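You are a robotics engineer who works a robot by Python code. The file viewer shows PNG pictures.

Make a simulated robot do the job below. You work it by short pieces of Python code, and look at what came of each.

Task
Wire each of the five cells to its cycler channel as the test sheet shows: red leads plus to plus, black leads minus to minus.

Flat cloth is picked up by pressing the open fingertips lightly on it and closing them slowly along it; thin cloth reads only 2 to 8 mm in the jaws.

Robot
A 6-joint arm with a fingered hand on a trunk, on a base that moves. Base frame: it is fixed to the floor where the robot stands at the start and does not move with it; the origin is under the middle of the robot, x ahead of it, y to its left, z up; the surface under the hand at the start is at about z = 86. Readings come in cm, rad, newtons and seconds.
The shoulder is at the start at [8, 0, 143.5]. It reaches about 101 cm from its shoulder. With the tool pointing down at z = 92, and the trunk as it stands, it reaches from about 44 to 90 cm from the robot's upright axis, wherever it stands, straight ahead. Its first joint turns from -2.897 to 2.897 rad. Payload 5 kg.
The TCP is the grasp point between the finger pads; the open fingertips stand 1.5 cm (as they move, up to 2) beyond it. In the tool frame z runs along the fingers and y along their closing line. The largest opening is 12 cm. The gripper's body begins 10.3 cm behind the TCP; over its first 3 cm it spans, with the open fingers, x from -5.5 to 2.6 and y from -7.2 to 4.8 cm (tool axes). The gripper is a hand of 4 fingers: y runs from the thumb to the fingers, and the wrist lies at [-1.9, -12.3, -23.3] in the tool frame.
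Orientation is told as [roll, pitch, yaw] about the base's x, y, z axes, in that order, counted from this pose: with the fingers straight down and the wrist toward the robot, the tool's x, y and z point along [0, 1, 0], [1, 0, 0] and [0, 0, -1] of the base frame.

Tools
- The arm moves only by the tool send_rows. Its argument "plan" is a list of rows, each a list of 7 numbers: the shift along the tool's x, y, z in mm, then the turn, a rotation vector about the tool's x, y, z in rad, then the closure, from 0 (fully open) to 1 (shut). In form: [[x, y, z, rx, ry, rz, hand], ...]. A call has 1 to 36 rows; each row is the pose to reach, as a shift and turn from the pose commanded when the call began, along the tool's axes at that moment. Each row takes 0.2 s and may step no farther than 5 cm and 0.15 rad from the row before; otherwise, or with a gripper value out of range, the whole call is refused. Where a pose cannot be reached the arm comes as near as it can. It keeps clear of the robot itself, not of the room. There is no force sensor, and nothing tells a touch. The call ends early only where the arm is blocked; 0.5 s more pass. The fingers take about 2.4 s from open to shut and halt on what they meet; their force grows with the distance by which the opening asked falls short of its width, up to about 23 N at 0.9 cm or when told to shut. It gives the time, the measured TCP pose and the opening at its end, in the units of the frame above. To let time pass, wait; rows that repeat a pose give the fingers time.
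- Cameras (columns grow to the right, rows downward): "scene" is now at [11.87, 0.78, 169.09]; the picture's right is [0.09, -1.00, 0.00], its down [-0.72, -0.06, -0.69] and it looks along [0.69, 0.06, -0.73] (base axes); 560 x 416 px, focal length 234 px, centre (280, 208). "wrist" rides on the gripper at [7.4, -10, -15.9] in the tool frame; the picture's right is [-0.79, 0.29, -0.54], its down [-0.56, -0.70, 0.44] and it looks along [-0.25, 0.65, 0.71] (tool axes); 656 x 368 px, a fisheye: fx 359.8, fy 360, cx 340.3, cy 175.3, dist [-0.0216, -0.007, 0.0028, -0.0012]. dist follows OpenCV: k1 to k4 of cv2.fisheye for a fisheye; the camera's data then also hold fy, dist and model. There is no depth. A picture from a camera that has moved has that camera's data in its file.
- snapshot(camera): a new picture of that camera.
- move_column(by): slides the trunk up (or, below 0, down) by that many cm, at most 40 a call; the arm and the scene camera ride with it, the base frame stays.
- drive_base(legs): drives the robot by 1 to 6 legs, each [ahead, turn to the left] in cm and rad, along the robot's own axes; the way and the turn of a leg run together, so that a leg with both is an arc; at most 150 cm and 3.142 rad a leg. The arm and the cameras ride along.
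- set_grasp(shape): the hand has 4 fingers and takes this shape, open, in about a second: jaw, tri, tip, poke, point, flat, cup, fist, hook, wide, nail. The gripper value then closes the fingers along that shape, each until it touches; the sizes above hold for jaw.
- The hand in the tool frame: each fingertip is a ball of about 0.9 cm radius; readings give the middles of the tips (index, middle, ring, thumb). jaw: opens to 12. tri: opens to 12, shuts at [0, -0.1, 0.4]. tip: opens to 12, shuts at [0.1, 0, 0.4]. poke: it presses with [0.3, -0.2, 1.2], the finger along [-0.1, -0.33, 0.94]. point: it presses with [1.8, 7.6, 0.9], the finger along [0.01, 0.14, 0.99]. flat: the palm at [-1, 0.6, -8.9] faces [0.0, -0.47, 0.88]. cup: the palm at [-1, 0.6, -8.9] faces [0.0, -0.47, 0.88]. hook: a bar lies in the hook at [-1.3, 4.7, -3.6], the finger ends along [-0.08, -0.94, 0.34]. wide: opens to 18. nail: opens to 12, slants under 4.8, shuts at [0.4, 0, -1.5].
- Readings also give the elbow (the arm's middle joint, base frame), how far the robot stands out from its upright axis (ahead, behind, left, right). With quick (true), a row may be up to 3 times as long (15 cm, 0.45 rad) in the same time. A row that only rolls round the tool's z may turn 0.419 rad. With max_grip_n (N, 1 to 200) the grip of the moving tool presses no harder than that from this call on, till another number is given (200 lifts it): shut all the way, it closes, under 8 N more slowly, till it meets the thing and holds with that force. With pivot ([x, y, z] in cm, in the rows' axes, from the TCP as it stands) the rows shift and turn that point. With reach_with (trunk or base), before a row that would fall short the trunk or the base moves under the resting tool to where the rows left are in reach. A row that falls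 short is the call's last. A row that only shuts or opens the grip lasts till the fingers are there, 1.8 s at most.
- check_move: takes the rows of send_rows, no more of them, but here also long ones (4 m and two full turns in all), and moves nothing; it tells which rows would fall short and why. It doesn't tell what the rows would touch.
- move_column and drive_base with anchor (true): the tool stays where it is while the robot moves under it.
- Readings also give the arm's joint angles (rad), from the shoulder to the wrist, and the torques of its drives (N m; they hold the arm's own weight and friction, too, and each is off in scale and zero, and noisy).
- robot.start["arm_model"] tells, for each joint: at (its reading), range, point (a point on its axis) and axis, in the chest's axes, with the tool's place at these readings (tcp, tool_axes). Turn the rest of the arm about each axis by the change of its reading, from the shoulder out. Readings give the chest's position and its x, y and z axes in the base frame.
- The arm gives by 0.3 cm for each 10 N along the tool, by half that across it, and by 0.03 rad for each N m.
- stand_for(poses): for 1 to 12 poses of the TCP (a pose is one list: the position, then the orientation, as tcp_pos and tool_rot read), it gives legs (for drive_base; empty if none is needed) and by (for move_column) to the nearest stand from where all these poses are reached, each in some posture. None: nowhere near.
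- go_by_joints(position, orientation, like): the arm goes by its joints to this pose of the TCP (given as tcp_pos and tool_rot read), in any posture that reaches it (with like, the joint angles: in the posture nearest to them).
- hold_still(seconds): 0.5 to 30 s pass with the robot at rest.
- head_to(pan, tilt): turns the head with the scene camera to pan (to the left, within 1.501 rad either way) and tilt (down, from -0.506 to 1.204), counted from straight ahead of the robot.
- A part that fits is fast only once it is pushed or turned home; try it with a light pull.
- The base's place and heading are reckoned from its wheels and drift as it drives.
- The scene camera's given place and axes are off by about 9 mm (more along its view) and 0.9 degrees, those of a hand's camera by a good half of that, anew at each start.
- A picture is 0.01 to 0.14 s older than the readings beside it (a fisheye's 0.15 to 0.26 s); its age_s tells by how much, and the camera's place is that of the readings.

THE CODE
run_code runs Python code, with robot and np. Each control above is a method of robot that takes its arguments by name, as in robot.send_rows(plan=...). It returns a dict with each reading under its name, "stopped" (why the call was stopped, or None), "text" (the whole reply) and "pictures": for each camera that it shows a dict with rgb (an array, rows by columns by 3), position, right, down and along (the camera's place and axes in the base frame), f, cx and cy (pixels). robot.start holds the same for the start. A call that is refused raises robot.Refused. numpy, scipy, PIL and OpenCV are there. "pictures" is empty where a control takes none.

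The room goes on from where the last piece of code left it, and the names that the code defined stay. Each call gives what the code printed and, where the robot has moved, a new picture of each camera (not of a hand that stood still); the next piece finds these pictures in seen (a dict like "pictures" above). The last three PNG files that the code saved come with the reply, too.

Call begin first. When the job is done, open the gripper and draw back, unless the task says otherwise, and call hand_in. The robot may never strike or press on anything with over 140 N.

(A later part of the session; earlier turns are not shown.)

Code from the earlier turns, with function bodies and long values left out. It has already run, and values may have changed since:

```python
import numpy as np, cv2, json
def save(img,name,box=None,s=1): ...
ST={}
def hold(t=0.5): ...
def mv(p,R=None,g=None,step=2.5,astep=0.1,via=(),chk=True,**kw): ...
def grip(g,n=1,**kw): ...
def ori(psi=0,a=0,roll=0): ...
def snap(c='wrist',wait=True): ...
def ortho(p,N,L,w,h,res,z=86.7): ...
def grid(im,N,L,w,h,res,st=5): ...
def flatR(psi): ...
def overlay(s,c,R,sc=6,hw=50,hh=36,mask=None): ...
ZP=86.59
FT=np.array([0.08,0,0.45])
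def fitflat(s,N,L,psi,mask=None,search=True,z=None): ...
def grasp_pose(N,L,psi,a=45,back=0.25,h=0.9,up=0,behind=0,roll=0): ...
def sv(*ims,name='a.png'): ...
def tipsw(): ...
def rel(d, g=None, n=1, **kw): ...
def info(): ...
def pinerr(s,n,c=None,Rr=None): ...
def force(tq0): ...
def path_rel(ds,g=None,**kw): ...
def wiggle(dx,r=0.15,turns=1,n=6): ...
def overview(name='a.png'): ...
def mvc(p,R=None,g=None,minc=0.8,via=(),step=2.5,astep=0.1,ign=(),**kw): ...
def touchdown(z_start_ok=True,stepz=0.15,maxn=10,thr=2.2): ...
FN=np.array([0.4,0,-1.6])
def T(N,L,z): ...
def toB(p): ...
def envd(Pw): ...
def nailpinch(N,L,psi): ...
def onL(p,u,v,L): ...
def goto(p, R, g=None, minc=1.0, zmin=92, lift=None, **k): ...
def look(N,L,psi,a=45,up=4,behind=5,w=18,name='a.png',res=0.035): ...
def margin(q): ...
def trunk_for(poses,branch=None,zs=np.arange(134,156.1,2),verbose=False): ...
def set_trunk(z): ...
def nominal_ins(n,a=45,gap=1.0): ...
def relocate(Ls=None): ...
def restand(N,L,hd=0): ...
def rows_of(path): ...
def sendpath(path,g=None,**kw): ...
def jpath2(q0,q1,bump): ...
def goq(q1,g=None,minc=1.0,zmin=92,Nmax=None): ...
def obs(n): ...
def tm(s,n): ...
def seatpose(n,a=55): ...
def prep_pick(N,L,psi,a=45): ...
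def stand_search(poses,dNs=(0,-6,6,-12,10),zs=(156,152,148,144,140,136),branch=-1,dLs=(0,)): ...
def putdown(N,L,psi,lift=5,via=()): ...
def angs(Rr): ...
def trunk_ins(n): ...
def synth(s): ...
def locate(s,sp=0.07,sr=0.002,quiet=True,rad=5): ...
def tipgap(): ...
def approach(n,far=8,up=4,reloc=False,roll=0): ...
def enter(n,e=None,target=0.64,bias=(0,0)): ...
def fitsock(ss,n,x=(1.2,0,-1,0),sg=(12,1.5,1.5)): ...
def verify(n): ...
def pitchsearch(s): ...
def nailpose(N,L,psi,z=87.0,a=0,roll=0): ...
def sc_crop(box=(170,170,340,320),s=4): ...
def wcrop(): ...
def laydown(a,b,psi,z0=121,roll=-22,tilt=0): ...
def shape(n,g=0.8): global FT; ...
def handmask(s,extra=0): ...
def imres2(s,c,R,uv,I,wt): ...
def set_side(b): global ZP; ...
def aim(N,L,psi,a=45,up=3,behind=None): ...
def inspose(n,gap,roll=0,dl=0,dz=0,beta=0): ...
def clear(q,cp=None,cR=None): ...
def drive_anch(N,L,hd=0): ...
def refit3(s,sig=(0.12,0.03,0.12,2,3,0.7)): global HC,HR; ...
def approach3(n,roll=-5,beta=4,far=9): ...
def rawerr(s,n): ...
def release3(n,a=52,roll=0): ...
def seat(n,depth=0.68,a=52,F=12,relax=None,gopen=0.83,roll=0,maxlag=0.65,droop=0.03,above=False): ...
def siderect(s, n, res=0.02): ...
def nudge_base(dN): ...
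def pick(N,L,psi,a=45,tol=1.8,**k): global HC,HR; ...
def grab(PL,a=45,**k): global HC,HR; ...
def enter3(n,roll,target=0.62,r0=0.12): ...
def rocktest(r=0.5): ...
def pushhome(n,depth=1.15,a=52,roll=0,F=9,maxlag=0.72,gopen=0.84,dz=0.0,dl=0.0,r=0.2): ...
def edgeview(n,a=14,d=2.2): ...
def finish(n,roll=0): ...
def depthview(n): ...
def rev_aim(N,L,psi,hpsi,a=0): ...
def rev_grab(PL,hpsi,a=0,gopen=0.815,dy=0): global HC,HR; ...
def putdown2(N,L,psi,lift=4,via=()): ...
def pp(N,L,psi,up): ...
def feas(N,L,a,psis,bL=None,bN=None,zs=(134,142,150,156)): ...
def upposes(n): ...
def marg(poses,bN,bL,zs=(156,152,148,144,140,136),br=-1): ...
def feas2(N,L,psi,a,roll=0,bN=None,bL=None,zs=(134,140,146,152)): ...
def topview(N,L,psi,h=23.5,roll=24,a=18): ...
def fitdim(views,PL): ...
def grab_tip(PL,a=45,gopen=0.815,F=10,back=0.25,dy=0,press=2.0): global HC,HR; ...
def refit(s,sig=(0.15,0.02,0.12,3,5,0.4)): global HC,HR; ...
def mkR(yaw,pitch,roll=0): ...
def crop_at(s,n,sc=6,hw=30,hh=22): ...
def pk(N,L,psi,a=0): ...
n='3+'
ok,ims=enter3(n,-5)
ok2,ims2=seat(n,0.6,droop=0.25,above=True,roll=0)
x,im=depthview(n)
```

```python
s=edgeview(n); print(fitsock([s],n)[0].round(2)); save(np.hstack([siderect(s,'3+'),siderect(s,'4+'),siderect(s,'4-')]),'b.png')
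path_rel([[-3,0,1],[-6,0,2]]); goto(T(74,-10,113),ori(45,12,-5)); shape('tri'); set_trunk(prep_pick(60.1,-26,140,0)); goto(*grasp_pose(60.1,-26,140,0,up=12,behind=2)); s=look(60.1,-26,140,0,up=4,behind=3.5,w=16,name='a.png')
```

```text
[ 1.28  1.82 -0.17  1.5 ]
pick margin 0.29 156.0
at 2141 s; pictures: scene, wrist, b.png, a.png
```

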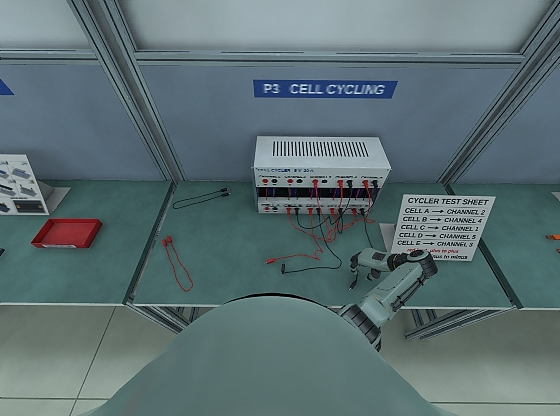

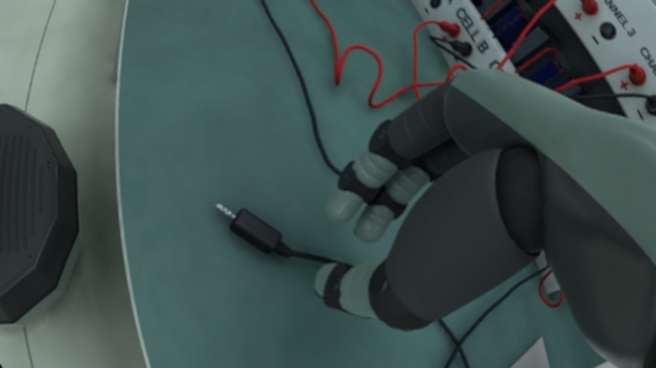

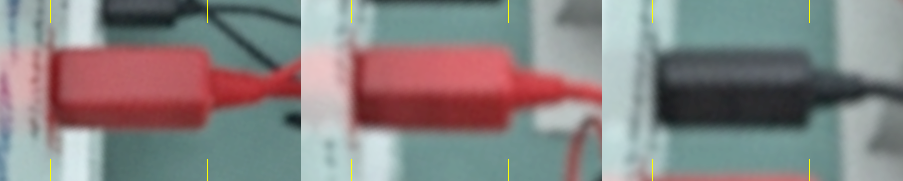

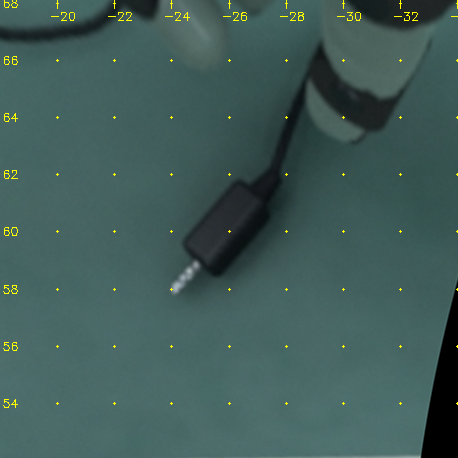

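```python
set_side(False); PL,e=fitflat(s,60.1,-25.9,140,search=False); print(PL,e); im=overlay(s,T(PL[0],PL[1],ZP),flatR(PL[2]),4,hh=45)
assert e<9 and abs(PL[0]-60.1)<0.5 and abs(PL[1]+25.9)<0.5
ims=grab(PL,0); sv(im,*ims); info()
```

```text
[ 60.15556444 -25.85975562 138.34792153] 5.577166529306165
down 6 5.4 [86.96 86.97 87.19]
tips [[1.02, 1.16, 0.5], [-1.13, 1.32, 0.42], [0.12, -1.58, 0.34]]
angs [0.5 0.2] [0.3 0.1] res 6.8 5.6 c [ 0.3  -0.19  0.94] [ 0.3  -0.19  0.91] tip [ 3.16 -0.21  0.91]
tcp [ 60.39 -25.89  89.66] tipz [89.16 89.32] tips [1.02, 1.16, 0.5] [0.12, -1.58, 0.34] gap 0.87 tq [-0.47, 16.13, 0.07, 11.93, 1.91, -0.44, 0.14] None
at 2151 s; pictures: scene, wrist, a.png
```

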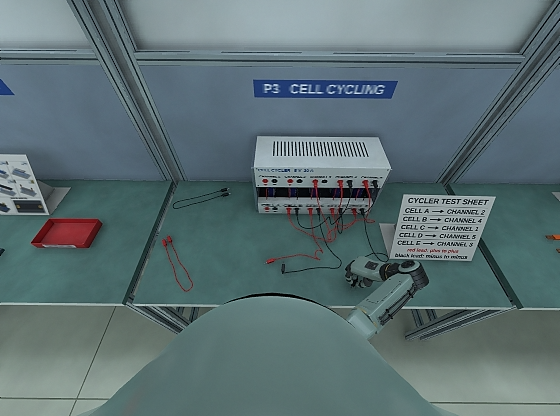

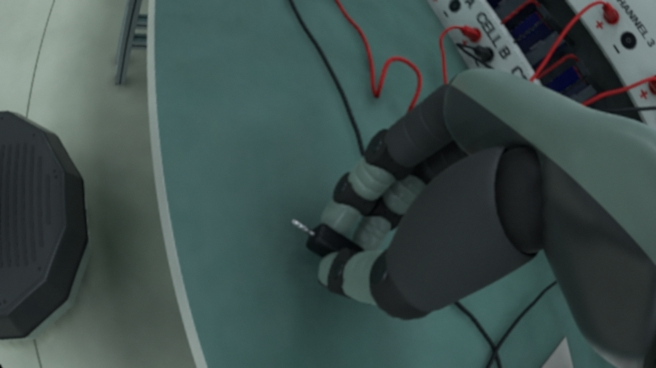

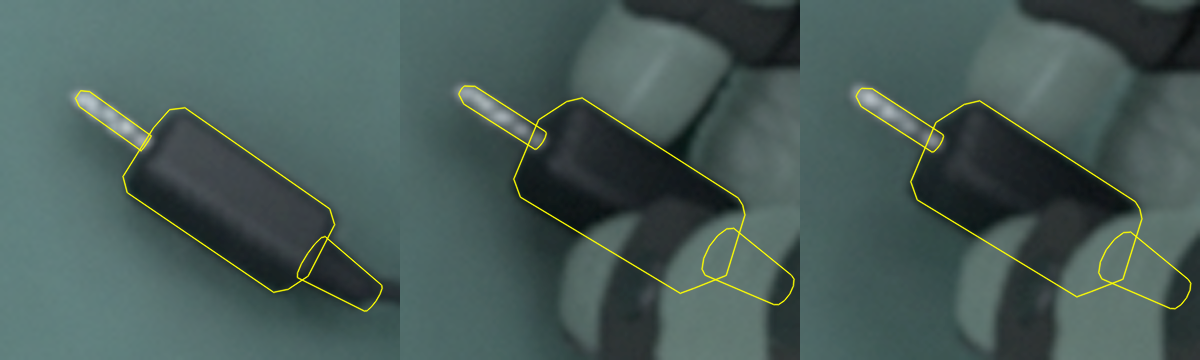

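```python
n='3-'; mvc(T(63,-25,100),ori(132,3,-3),step=1.2); goto(T(69,-19,108),ori(95,8,-8),step=1.2); print(tipgap()); goto(T(76,-14,110),ori(40,10,-6),step=1.2); print(tipgap())
s,im=approach3(n,roll=2); sv(im); info()
```

```text
2.7199999999999998
2.7199999999999998
margin 0.24 156.0
refit [ 0.2 -0.8] c [ 0.26 -0.2   1.  ] tip [ 3.12 -0.21  0.96] res 13.4 [ 1.17  1.2  -1.56]
loc 15 [ 0.14  0.05 -0.07] [ 0.3 -0.9  0.5] rms 0.14
err [-7.98  0.02 -0.21] [-0.1  4.2]
tcp [ 85.49 -14.25 109.92] tipz [109.57 109.67] tips [1.05, 1.17, 0.37] [0.08, -1.56, 0.31] gap 0.95 tq [-0.59, 20.53, -0.05, 13.56, -1.63, 0.29, -0.21] None
at 2163 s; pictures: scene, wrist, a.png
```

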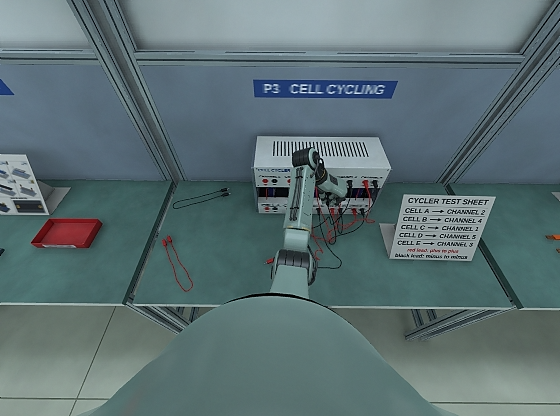

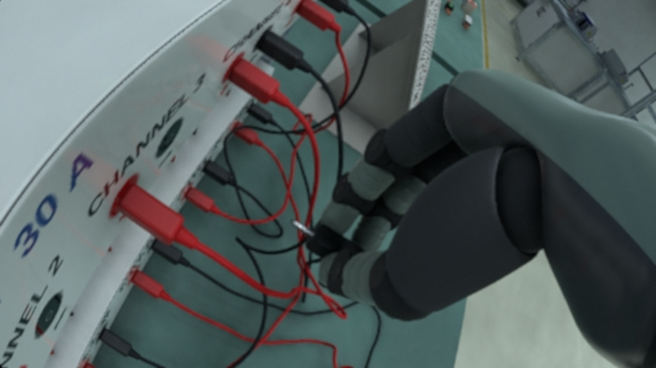

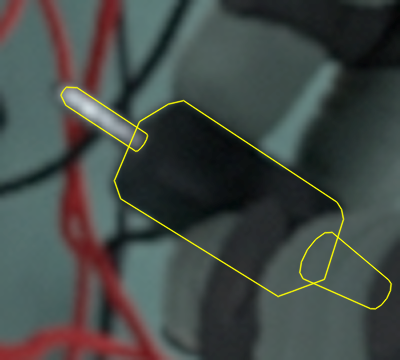

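```python
ok,ims=enter3(n,2); print(ok,ST['depth'],ST['lag']); d=rocktest(); sv(*ims)
```

```text
refit [ 0.3 -1.8] c [ 0.26 -0.2   1.02] tip [ 3.12 -0.21  0.93] res 11.9 [ 1.17  1.2  -1.56]
beta 5.3 mid 12 [-6.37 -0.06 -0.02] bias [ 0.14 -0.01  0.04]
end clearance (0.9, 2) (26.0, 8)
pre [-0.48 -0.07  0.1 ]
cmd 0.05 [ 0.09 -0.05  0.09] [ 2.  0. -1.] [[1.05, 1.17], [-1.03, 1.2], [0.14, -1.61]]
cmd 0.35 [ 0.29 -0.05  0.2 ] [3. 1. 0.] [[1.09, 1.2], [-1.03, 1.2], [0.14, -1.61]]
cmd 0.60 [ 0.27 -0.08  0.14] [ 5. -0. -1.] [[1.06, 1.23], [-1.23, 1.21], [0.04, -1.56]]
cmd 0.85 [ 0.58 -0.06  0.11] [ 8.  1. -1.] [[1.06, 1.23], [-1.23, 1.21], [0.04, -1.56]]
True 0.5766403623287564 0.2733596376712436
rock [[-0.1, 0.13, 3.59, 0.06], [-0.28, -0.26, -5.47, 0.22]] diff [ 0.18  0.39  9.07 -0.16]
at 2180 s; pictures: scene, wrist, a.png
```

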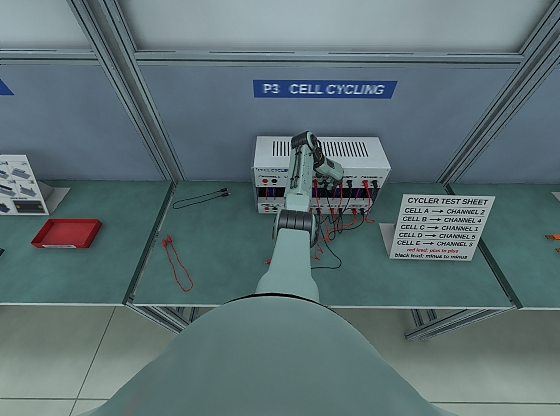

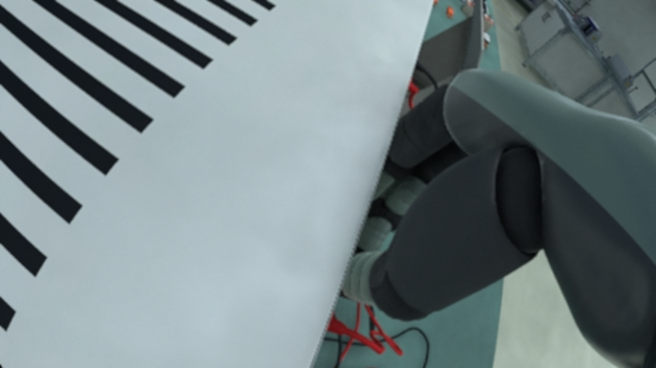

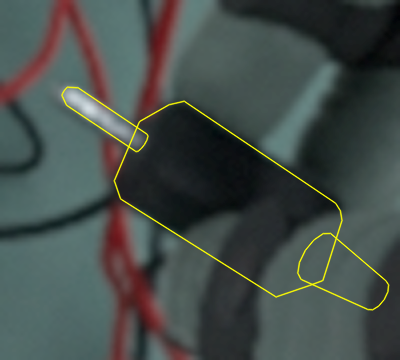

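```python
tq=np.array(ST['r']['joint torques']); wiggle(0.25,r=0.12); wiggle(0.2,r=0.12); print(force(tq).round(0)); ST['lag']=0.3
x,c,im=release3(n,roll=12); sv(im)
```

```text
[ 6. -0. -2.]
in socket [ 0.59 10.46 -3.55  0.59]
at 2192 s; pictures: scene, wrist, a.png
```

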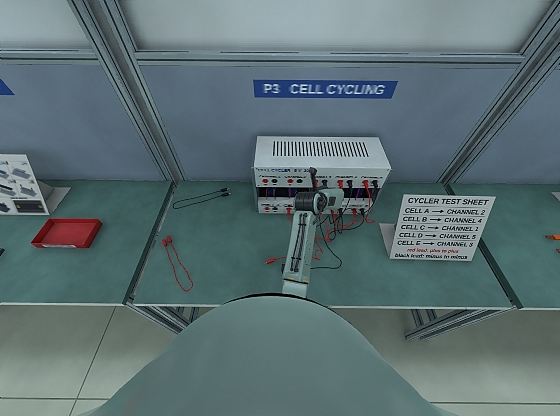

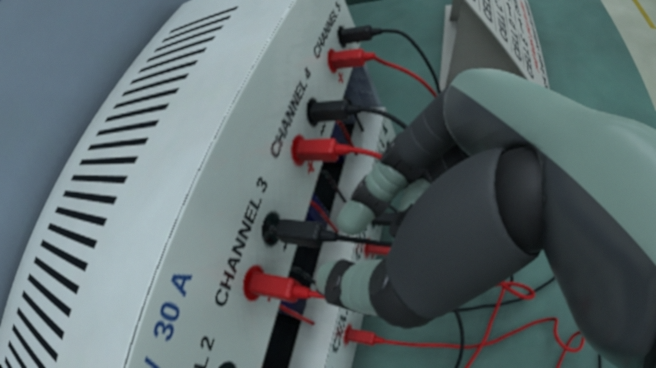

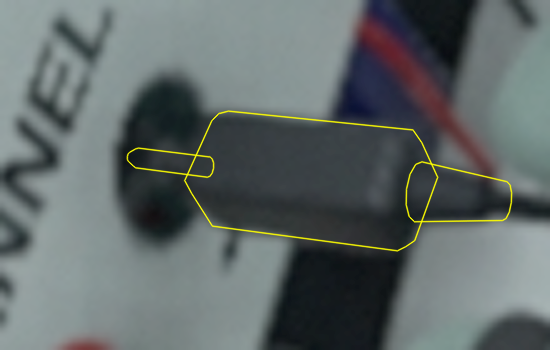

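```python
ok2,ims2=seat(n,0.68,droop=0.15,above=True,roll=12); print(ok2); path_rel([[-0.3,0,0.8],[-1.5,0,2]]); x,im=depthview(n); sv(*ims2,im)
s=edgeview(n); print(fitsock([s],n)[0].round(2)); save(np.hstack([siderect(s,'3-'),siderect(s,'3+'),siderect(s,'4+'),siderect(s,'4-')]),'b.png')
```

```text
regrip at [-2.63 -0.06 -0.18] [-2.  0.  2.]
-2.47/0.14/5N -2.34/0.30/8N -2.20/0.36/9N -1.96/0.33/6N -1.79/0.36/7N -1.68/0.44/10N -1.49/0.46/7N -1.28/0.45/10N [-1.28 -0.11 -0.03] [[0.18, 1.22], [0.01, -1.55]]
True
depth 3- [ 0.86  1.1   6.62 -4.26]
(few patches)[ 1.23 16.87  1.49 -0.21]
at 2222 s; pictures: scene, wrist, a.png, b.png
```

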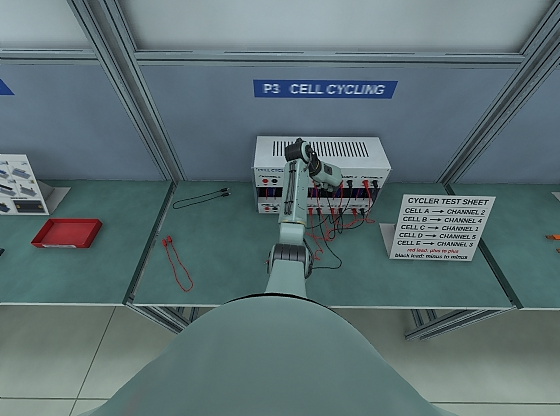

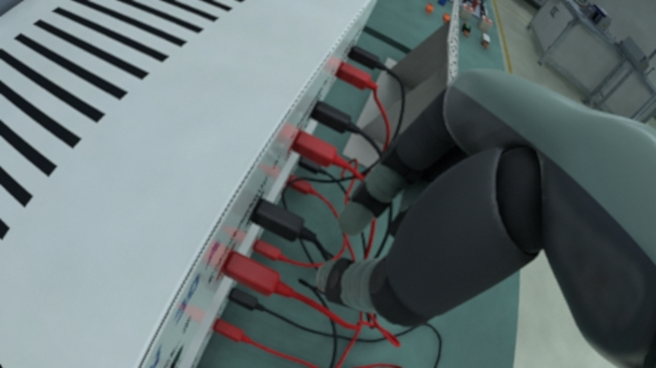

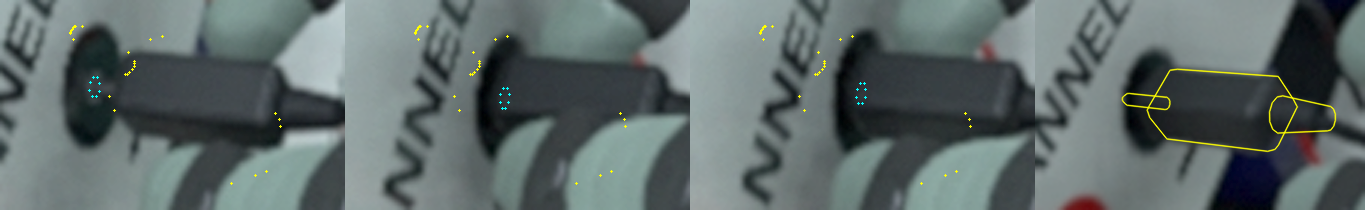

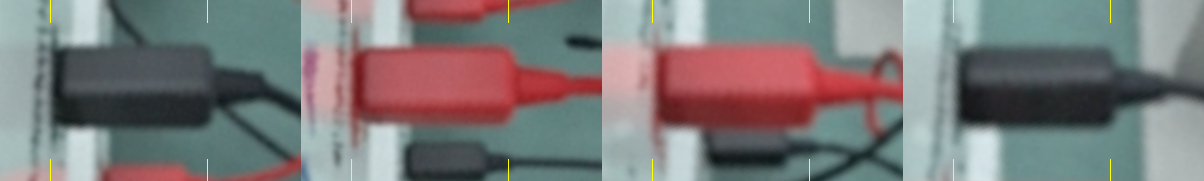

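```python
path_rel([[-3,0,1],[-6,0,2]]); goto(T(74,-10,114),ori(45,12,-5)); goto(T(66,26,112),ori(110,15,-5)); S=overview('a.png')
```

```text
at 2229 s; pictures: scene, wrist, a.png
```

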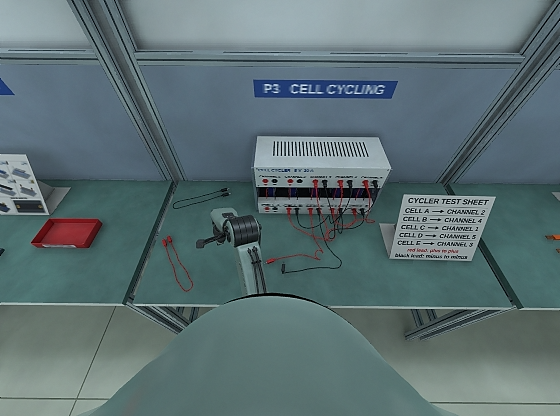

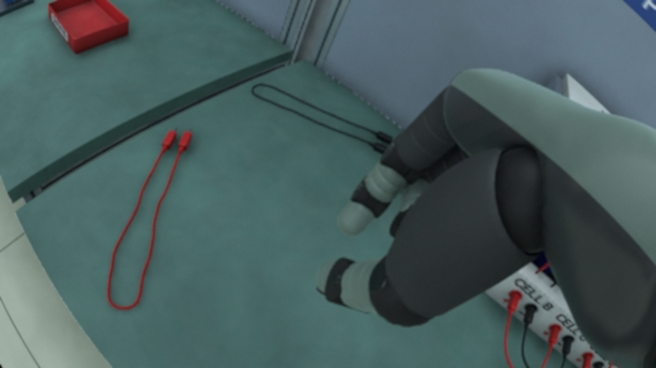

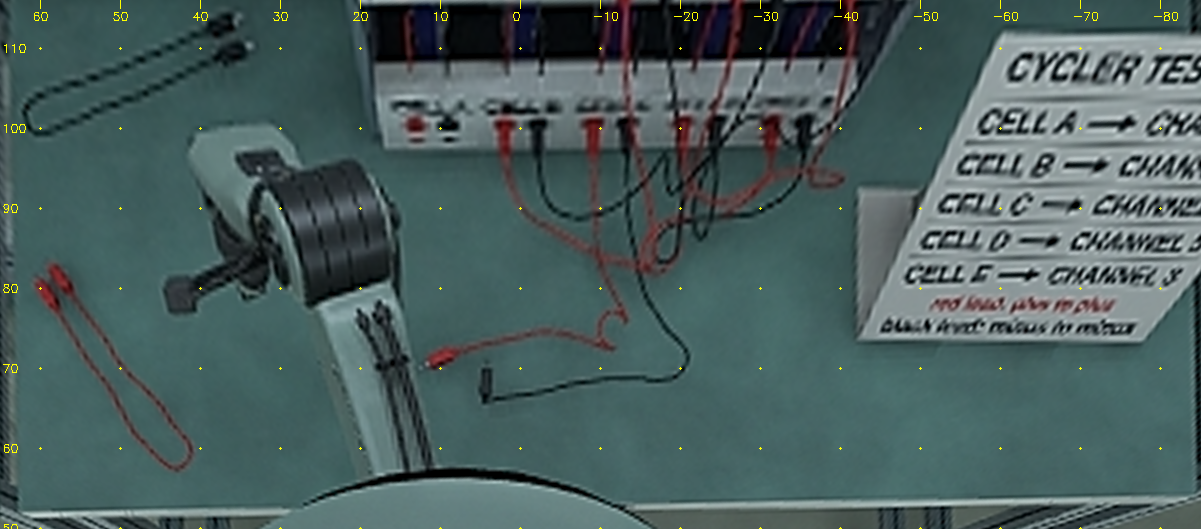

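```python
r=restand(22,42); shape('tip'); set_trunk(146); s=topview(80,58,34,h=26); save(grid(ortho(s,78,56,20,20,0.03,86.8),78,56,20,20,0.03,2),'a.png')
```

```text
drive [[0.0, 1.35], [38.54, 0.0], [0.0, -1.38]] None [2.132e+01 4.114e+01 3.000e-02]
coarse 540.0 -0.06 [-1.5 -1.2  0. ]
[21, 24] [0.731 0.587 0.026 0.052] 0.2
[22, 23] [0.014 0.002 0.023 0.001] 0.13
[22, 23] [0.005 0.001 0.023 0.   ] 0.13
base [2.170e+01 4.104e+01 4.000e-02]
at 2257 s; pictures: scene, wrist, a.png
```

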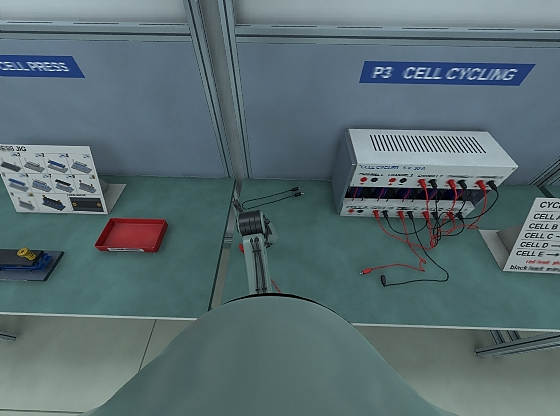

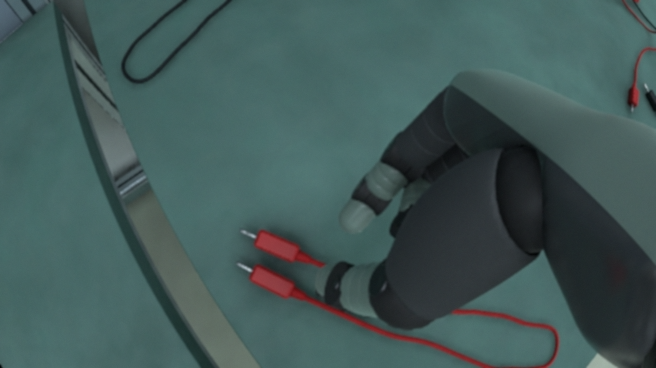

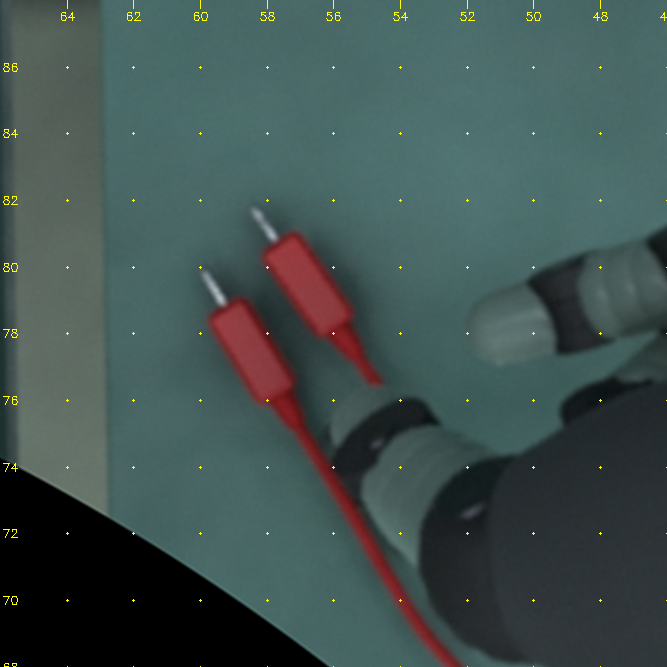

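```python
def tippose(N,L,z,psi,a=0,roll=0):
    R=ori(psi,a,roll); return T(N,L,z)-R@FT,R
goto(*tippose(74.6,55.0,93,123)); grip(1.0,3,max_grip_n=8); mvc(*tippose(74.6,55.0,88.8,123),step=1.0); s=snap(); print(tipsw().round(2)); save(grid(ortho(s,76,55,14,14,0.025,86.3),76,55,14,14,0.025,1),'a.png')
```

```text
[[75.21 55.49 88.7 ]
 [75.12 53.79 96.1 ]
 [76.21 51.87 96.99]
 [74.19 54.53 88.92]]
at 2264 s; pictures: scene, wrist, a.png
```

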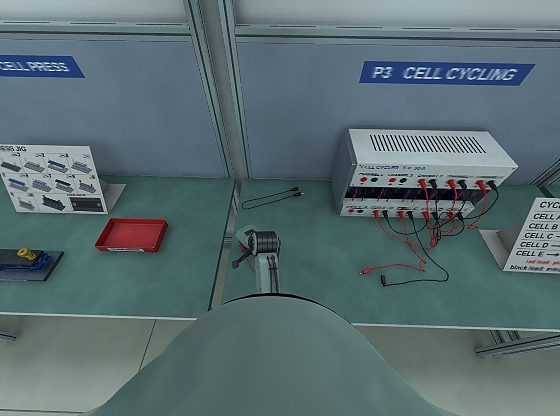

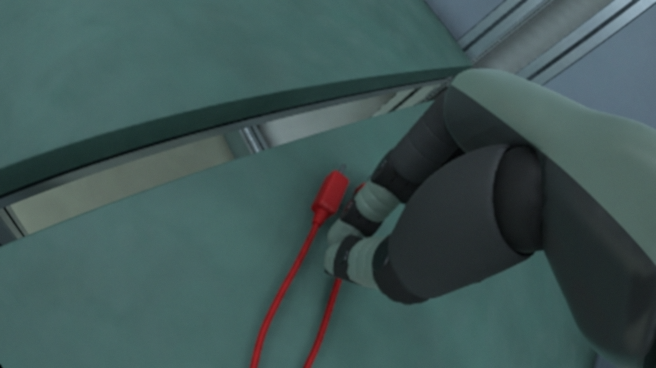

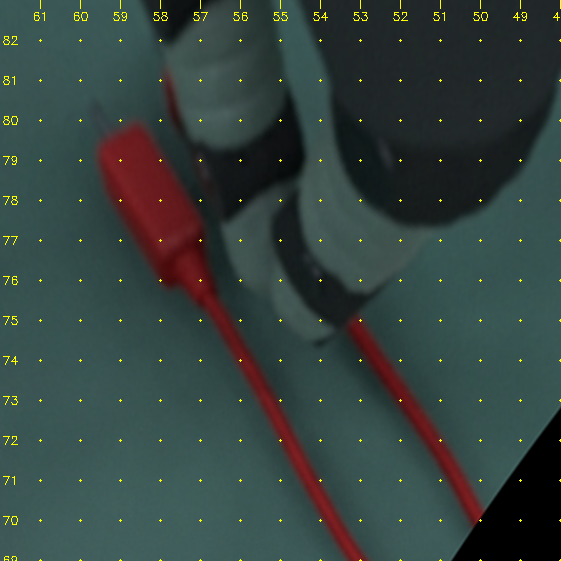

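```python
mv(*tippose(74.5,54.55,87.6,123),step=0.6); hold(0.5); print(touchdown(thr=2.0,maxn=6)); rel([0,0,0.12]); p0=toB(ST['p']+ST['R']@FT); print(p0.round(2))
mv(*tippose(p0[0]+5.2,p0[1]-5.5,p0[2],123),step=0.5); rel([0,0,5],n=4); grip(0.8)
s=topview(80,55,34,h=26); save(grid(ortho(s,78,54,22,22,0.03,86.8),78,54,22,22,0.03,2),'a.png')
```

```text
(4, array([ 2.5,  0.8, -4.5]), array([87.02, 87.3 ]))
[74.34 54.78 87.13]
at 2279 s; pictures: scene, wrist, a.png
```

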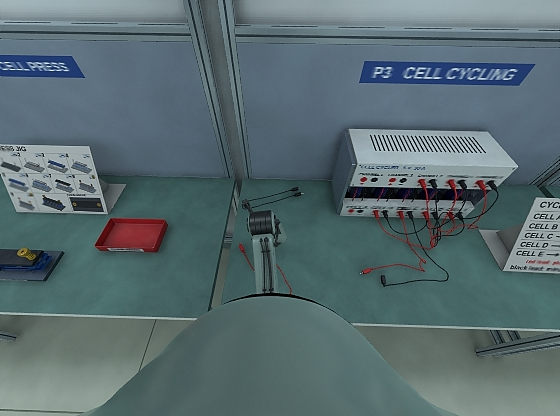

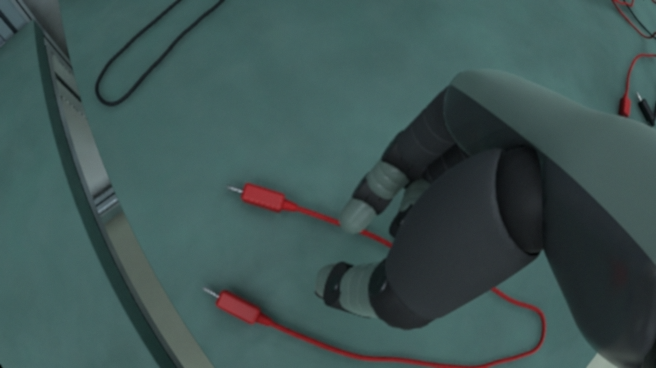

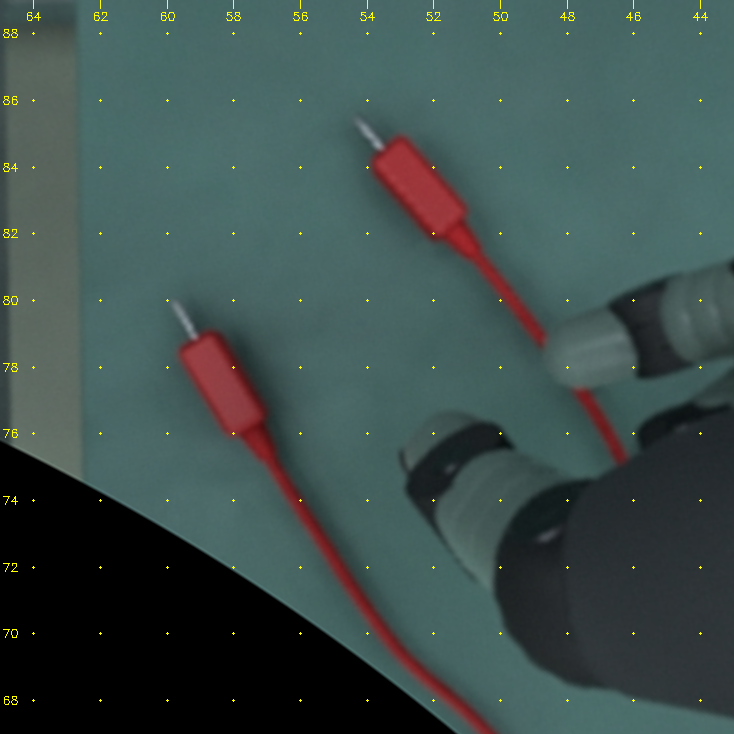

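```python
def aim(N,L,psi,a=45,up=3,behind=None):
    behind=(5 if a>20 else 3.5) if behind is None else behind
    s=look(N,L,psi,a,up,behind,name=None); set_side(False); out=[]
    for srch in (False,True):
        x,e=fitflat(s,N,L,psi,search=srch); out.append((e,x))
    print([(round(e,1),x.round(2).tolist()) for e,x in out]); e,x=out[0] if np.abs(out[0][1]-out[1][1]).max()>3 else min(out,key=lambda o:o[0])
    return x,s
z=prep_pick(83.35,52.4,40); set_trunk(z); ok=pick(83.35,52.4,40,45); print(ok); info()
```

```text
pick margin 0.12 134.0
[(np.float64(4.8), [83.58, 52.49, 41.18]), (np.float64(4.8), [83.58, 52.49, 41.18])]
down 6 4.3 [87.12 87.21]
refit [ 0.4 50. ] c [-0.17 -0.15  1.13] tip [ 1.67 -0.17  3.32] res 8.1 gap 2.93
tips [[0.22, 1.13, 0.54], [0.2, -1.69, 0.32]] [[0.19, 1.34, 0.54], [0.06, -1.59, 0.33]]
angs [-0.6 44.8] [ 0.4 50. ] res 7.6 c [-0.07 -0.21  1.  ] [-0.08 -0.23  1.01] [-0.17 -0.15  1.13] tip [ 1.95 -0.2   3.02] [ 1.67 -0.17  3.32]
True
tcp [83.14 52.03 89.69] tipz [89.44 89.5 ] tips [0.19, 1.34, 0.54] [0.06, -1.59, 0.33] gap 0.96 tq [-0.88, 9.25, -0.72, 15.72, -0.97, 1.29, -0.04] None
at 2296 s; pictures: scene, wrist, a.png
```

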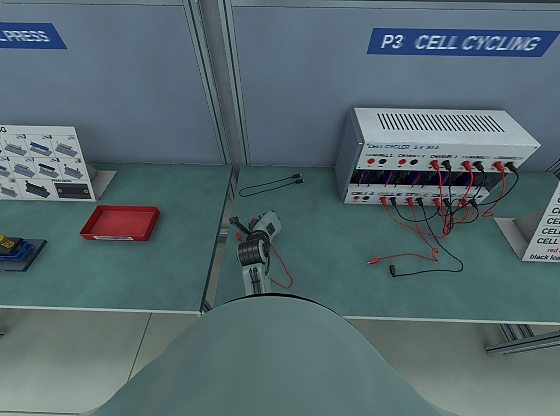

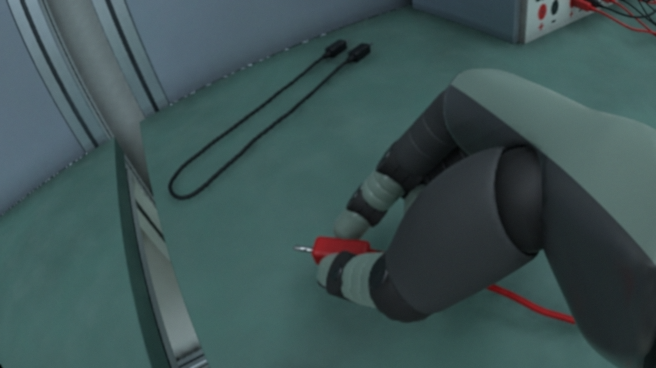

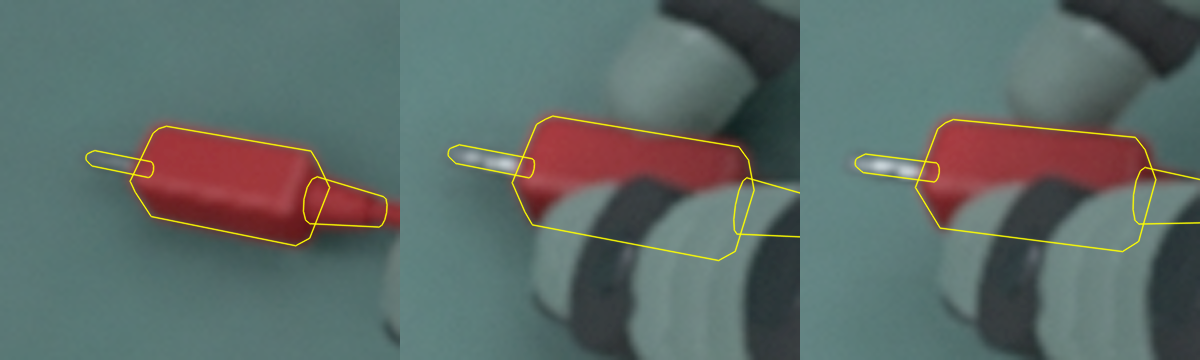

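```python
n='A+'; rel([0,0,1.5],n=2); mvc(T(83,38,92),ori(15,45),step=1.2); mvc(T(83,22,93),ori(0,45),step=1.2); trunk_ins(n); s,im=approach(n,far=7,up=2.0,roll=0); sv(im,crop_at(s,n)); info()
```

```text
ins margin 0.35 138.0
refit [-0.9 40.4] c [-0.1  -0.22  1.07] tip [ 2.08 -0.17  2.93] res 6.3 gap 2.96
refit [-0.5 40.8] c [-0.1  -0.22  1.06] tip [ 2.07 -0.2   2.93] res 5.7 gap 2.96
loc 8 [-0.04  0.09 -0.05] [-0.5  0.7  1. ] rms 0.07
err [-0.84 -0.01  0.05] [ 0.2 -0.2] [[0.19, 1.18, 0.4], [0.17, -1.78, 0.41]]
tcp [92.1  11.44 90.86] tipz [90.68 90.65] tips [0.19, 1.18, 0.4] [0.17, -1.78, 0.41] gap 0.93 tq [0.21, 16.01, 0.73, 15.16, -0.96, 1.29, -0.1] None
at 2309 s; pictures: scene, wrist, a.png
```

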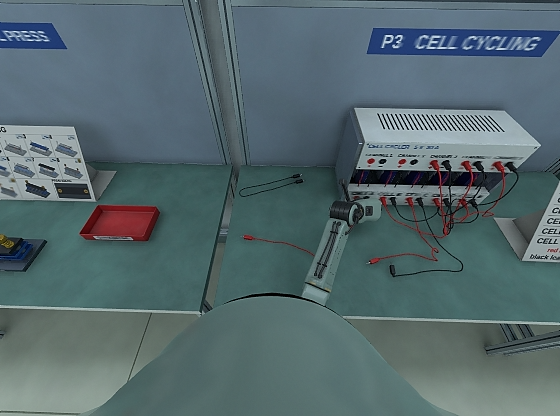

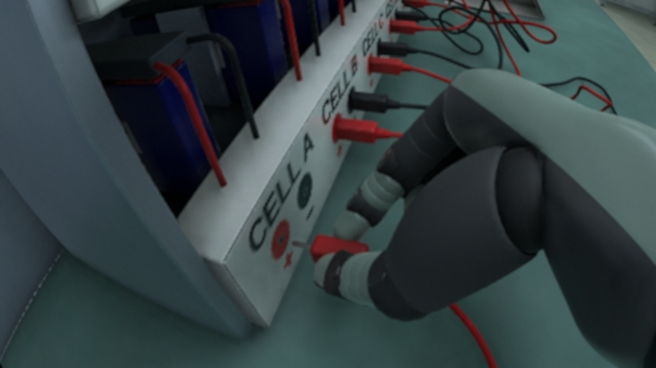

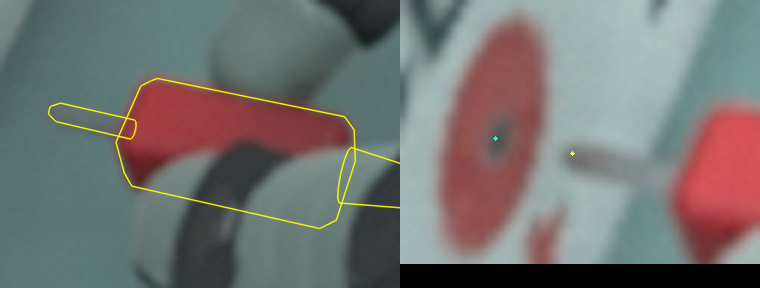

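```python
def enter2(n,s):
    e=pinerr(s,n)[0]; path_rel([[-0.45-e[0],-e[1]*0.7,-e[2]*0.7]])
    for i in range(3):
        s,e=obs(n)
        if np.hypot(e[1],e[2])<0.06 or i==2: break
        path_rel([[0,-e[1]*0.7,-e[2]*0.7]])
    cmd=e[0]; tq=np.array(ST['r']['joint torques']); ims=[crop_at(s,n,5)]; print(e.round(2)); ok=False
    for i in range(9):
        dx=-0.1-cmd if i==0 else (0.14 if cmd<0.2 else 0.2)
        if cmd<0.2: path_rel([[dx,0,0]])
        else: wiggle(dx,r=0.1)
        cmd+=dx; s,e=obs(n); F=force(tq); print(round(cmd,2),e.round(2),F.round(1),round(tipgap(),2)); ims.append(crop_at(s,n,5))
        if e[0]>0.7: ok=True; break
        if cmd-e[0]>0.33 or cmd>1.05: ok=e[0]>0.55; break
    ST['lag']=cmd-e[0]; ST['depth']=e[0]
    ims=ims[-8:]
    while len(ims)<8: ims.append(ims[0]*0)
    save(np.vstack([np.hstack(ims[:4]),np.hstack(ims[4:])]),'b.png'); return ok
ok=enter2(n,s); print(ok)
```

```text
[-0.55 -0.01  0.  ]
-0.1 [-0.08 -0.01 -0.03] [-1.9  0.4  2.2] 2.88
0.04 [0.08 0.06 0.01] [-1.1  0.5  1. ] 2.88
0.18 [0.18 0.06 0.09] [0.1 0.1 1.3] 2.88
0.32 [0.28 0.06 0.16] [-3.5  3.5  4.8] 2.81
0.52 [0.43 0.03 0.19] [1.5 0.6 1.3] 2.71
0.72 [0.66 0.06 0.08] [-0.8  1.2  2.6] 2.71
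(few patches)0.92 [ 0.75 -0.03  0.11] [0.9 1.8 2.8] 2.76
True
at 2322 s; pictures: scene, wrist, b.png
```

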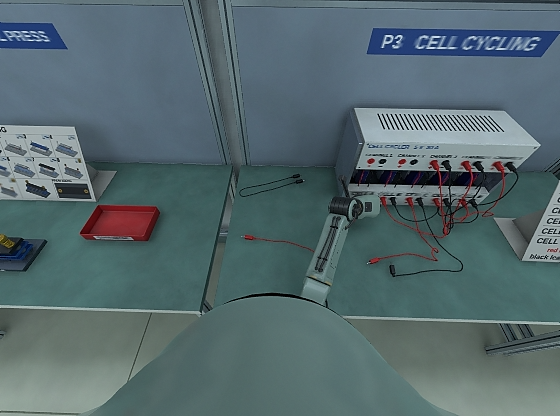

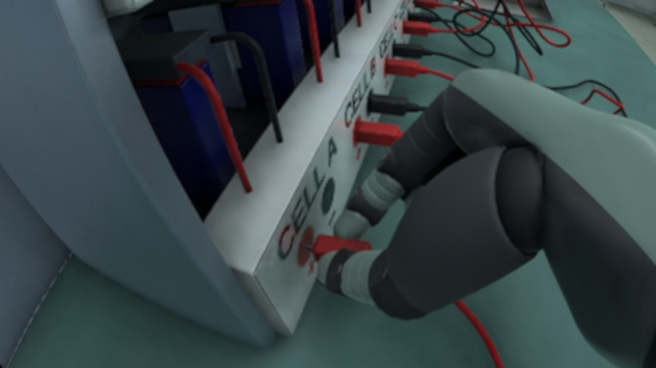

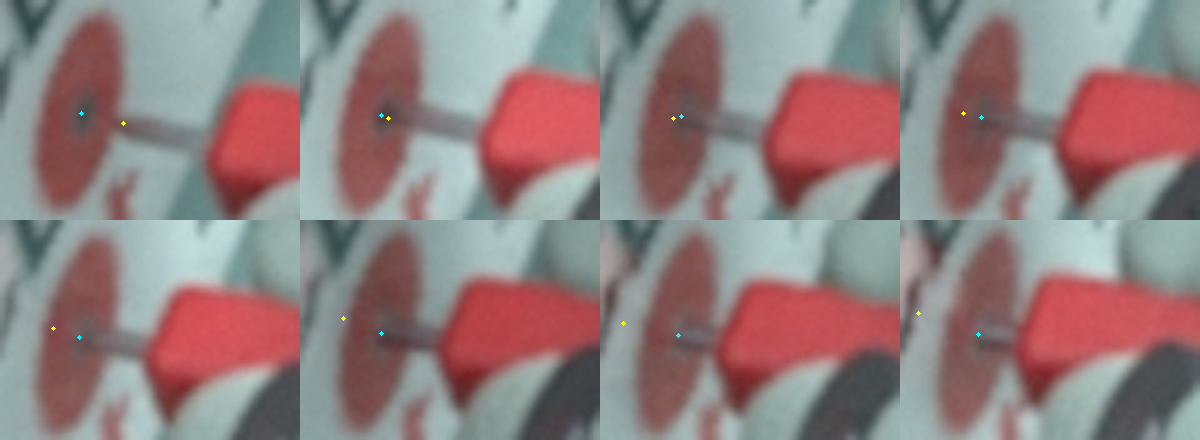

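```python
ok2,ims2=seat(n,roll=0); print(ok2); path_rel([[-0.3,0,0.8],[-1.5,0,2]]); x,im=depthview(n); sv(*ims2,im)
s=snap(); locate(s); save(np.hstack([siderect(s,'A+'),siderect(s,'B+'),siderect(s,'B-')]),'b.png')
```

```text
regrip at [-2.33  0.08  0.02] [-1.  1.  0.]
(few patches)-2.22/0.19/-0N -2.13/0.40/3N -1.99/0.46/7N -1.79/0.46/7N -1.61/0.48/6N -1.53/0.60/8N [-1.53  0.01 -0.04] [[0.22, 1.29], [-0.01, -1.43]]
True
depth A+ [ 1.3  -0.78 -1.78  1.6 ]
at 2348 s; pictures: scene, wrist, a.png, b.png
```

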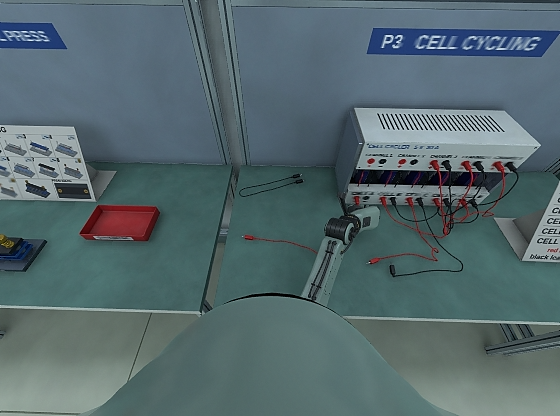

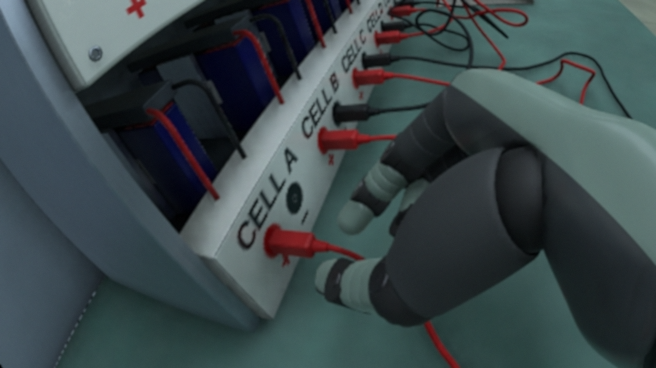

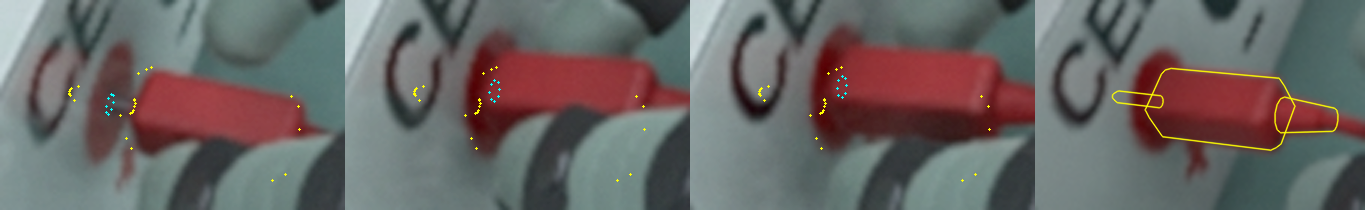

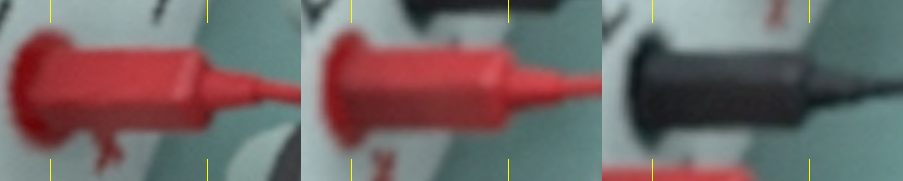

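```python
path_rel([[-1,0,2],[-3,0,4],[-6,0,6]]); set_trunk(148); goto(T(70,-2,110),ori(60,20)); S=overview('a.png')
```

```text
at 2354 s; pictures: scene, wrist, a.png
```

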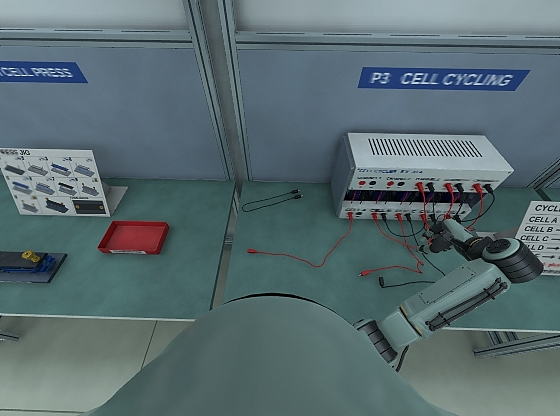

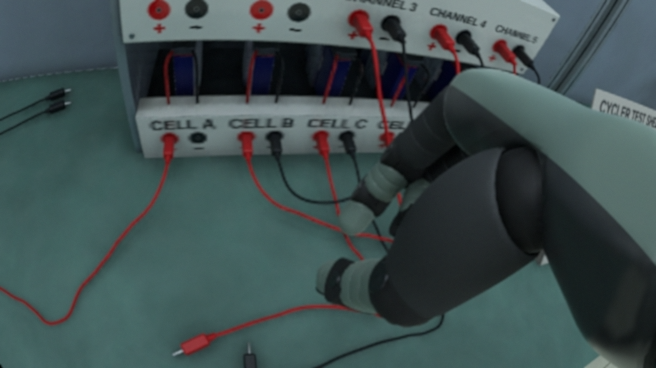

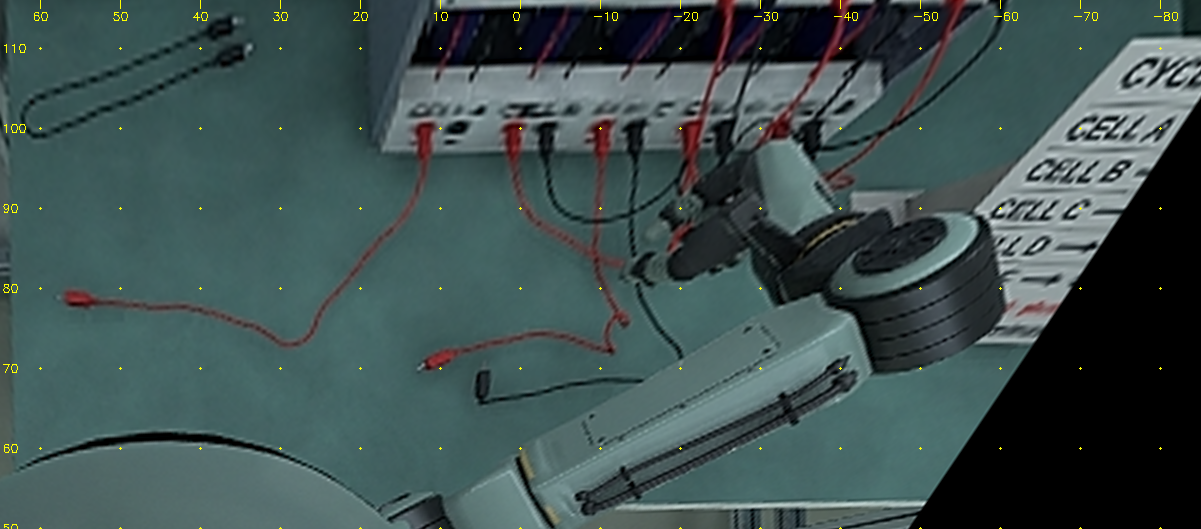

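```python
print(FN); m,z=trunk_for([tippose(103.5,46.5,87,115),tippose(103.5,46.5,93,115),tippose(85,45,87,165)]); print(m,z); set_trunk(z)
goto(T(80,35,108),ori(100,10)); s=look(104,45,115,0,up=5,behind=2,w=26,name='a.png')
```

```text
[ 0.4  0.  -1.6]
0.34975999999999996 148.0
at 2362 s; pictures: scene, wrist, a.png
```

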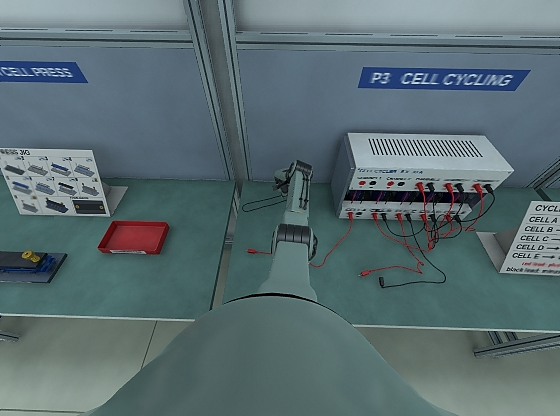

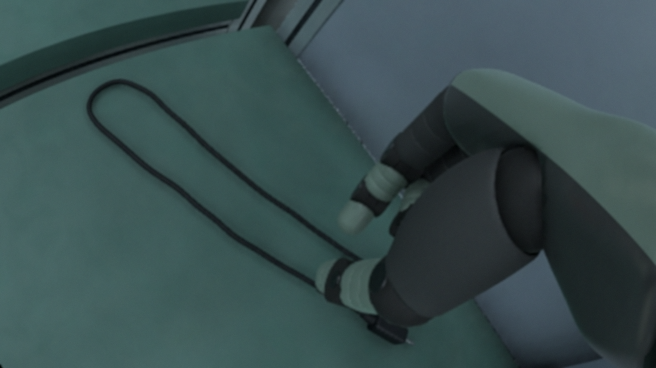

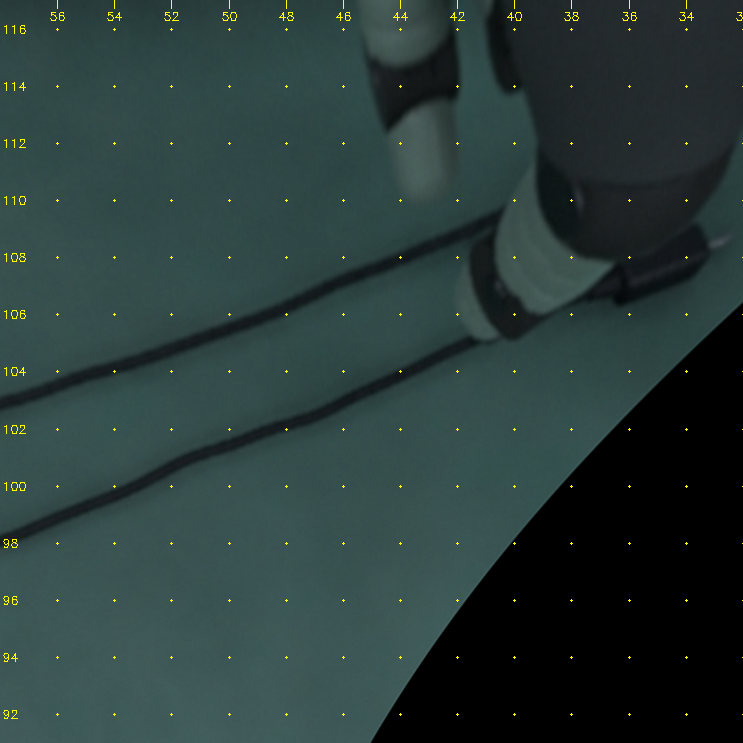

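```python
save(grid(ortho(s,103,46,8,8,0.02,86.17),103,46,8,8,0.02,1),'b.png'); shape('nail',0.86); nailpinch(103.1,46.3,115)
```

```text
(4, array([ 0.2, -0.8, -2.6]), array([86.92, 87.15]))
tcp [103.26  46.1   87.98] tipz [89.42 89.49] tips [0.64, 0.72, -1.44] [0.31, -0.93, -1.51] gap 0.0 tq [-0.4, 22.73, -0.17, 14.61, 0.81, 0.74, 0.04] None
at 2376 s; pictures: scene, wrist, b.png, a.png
```

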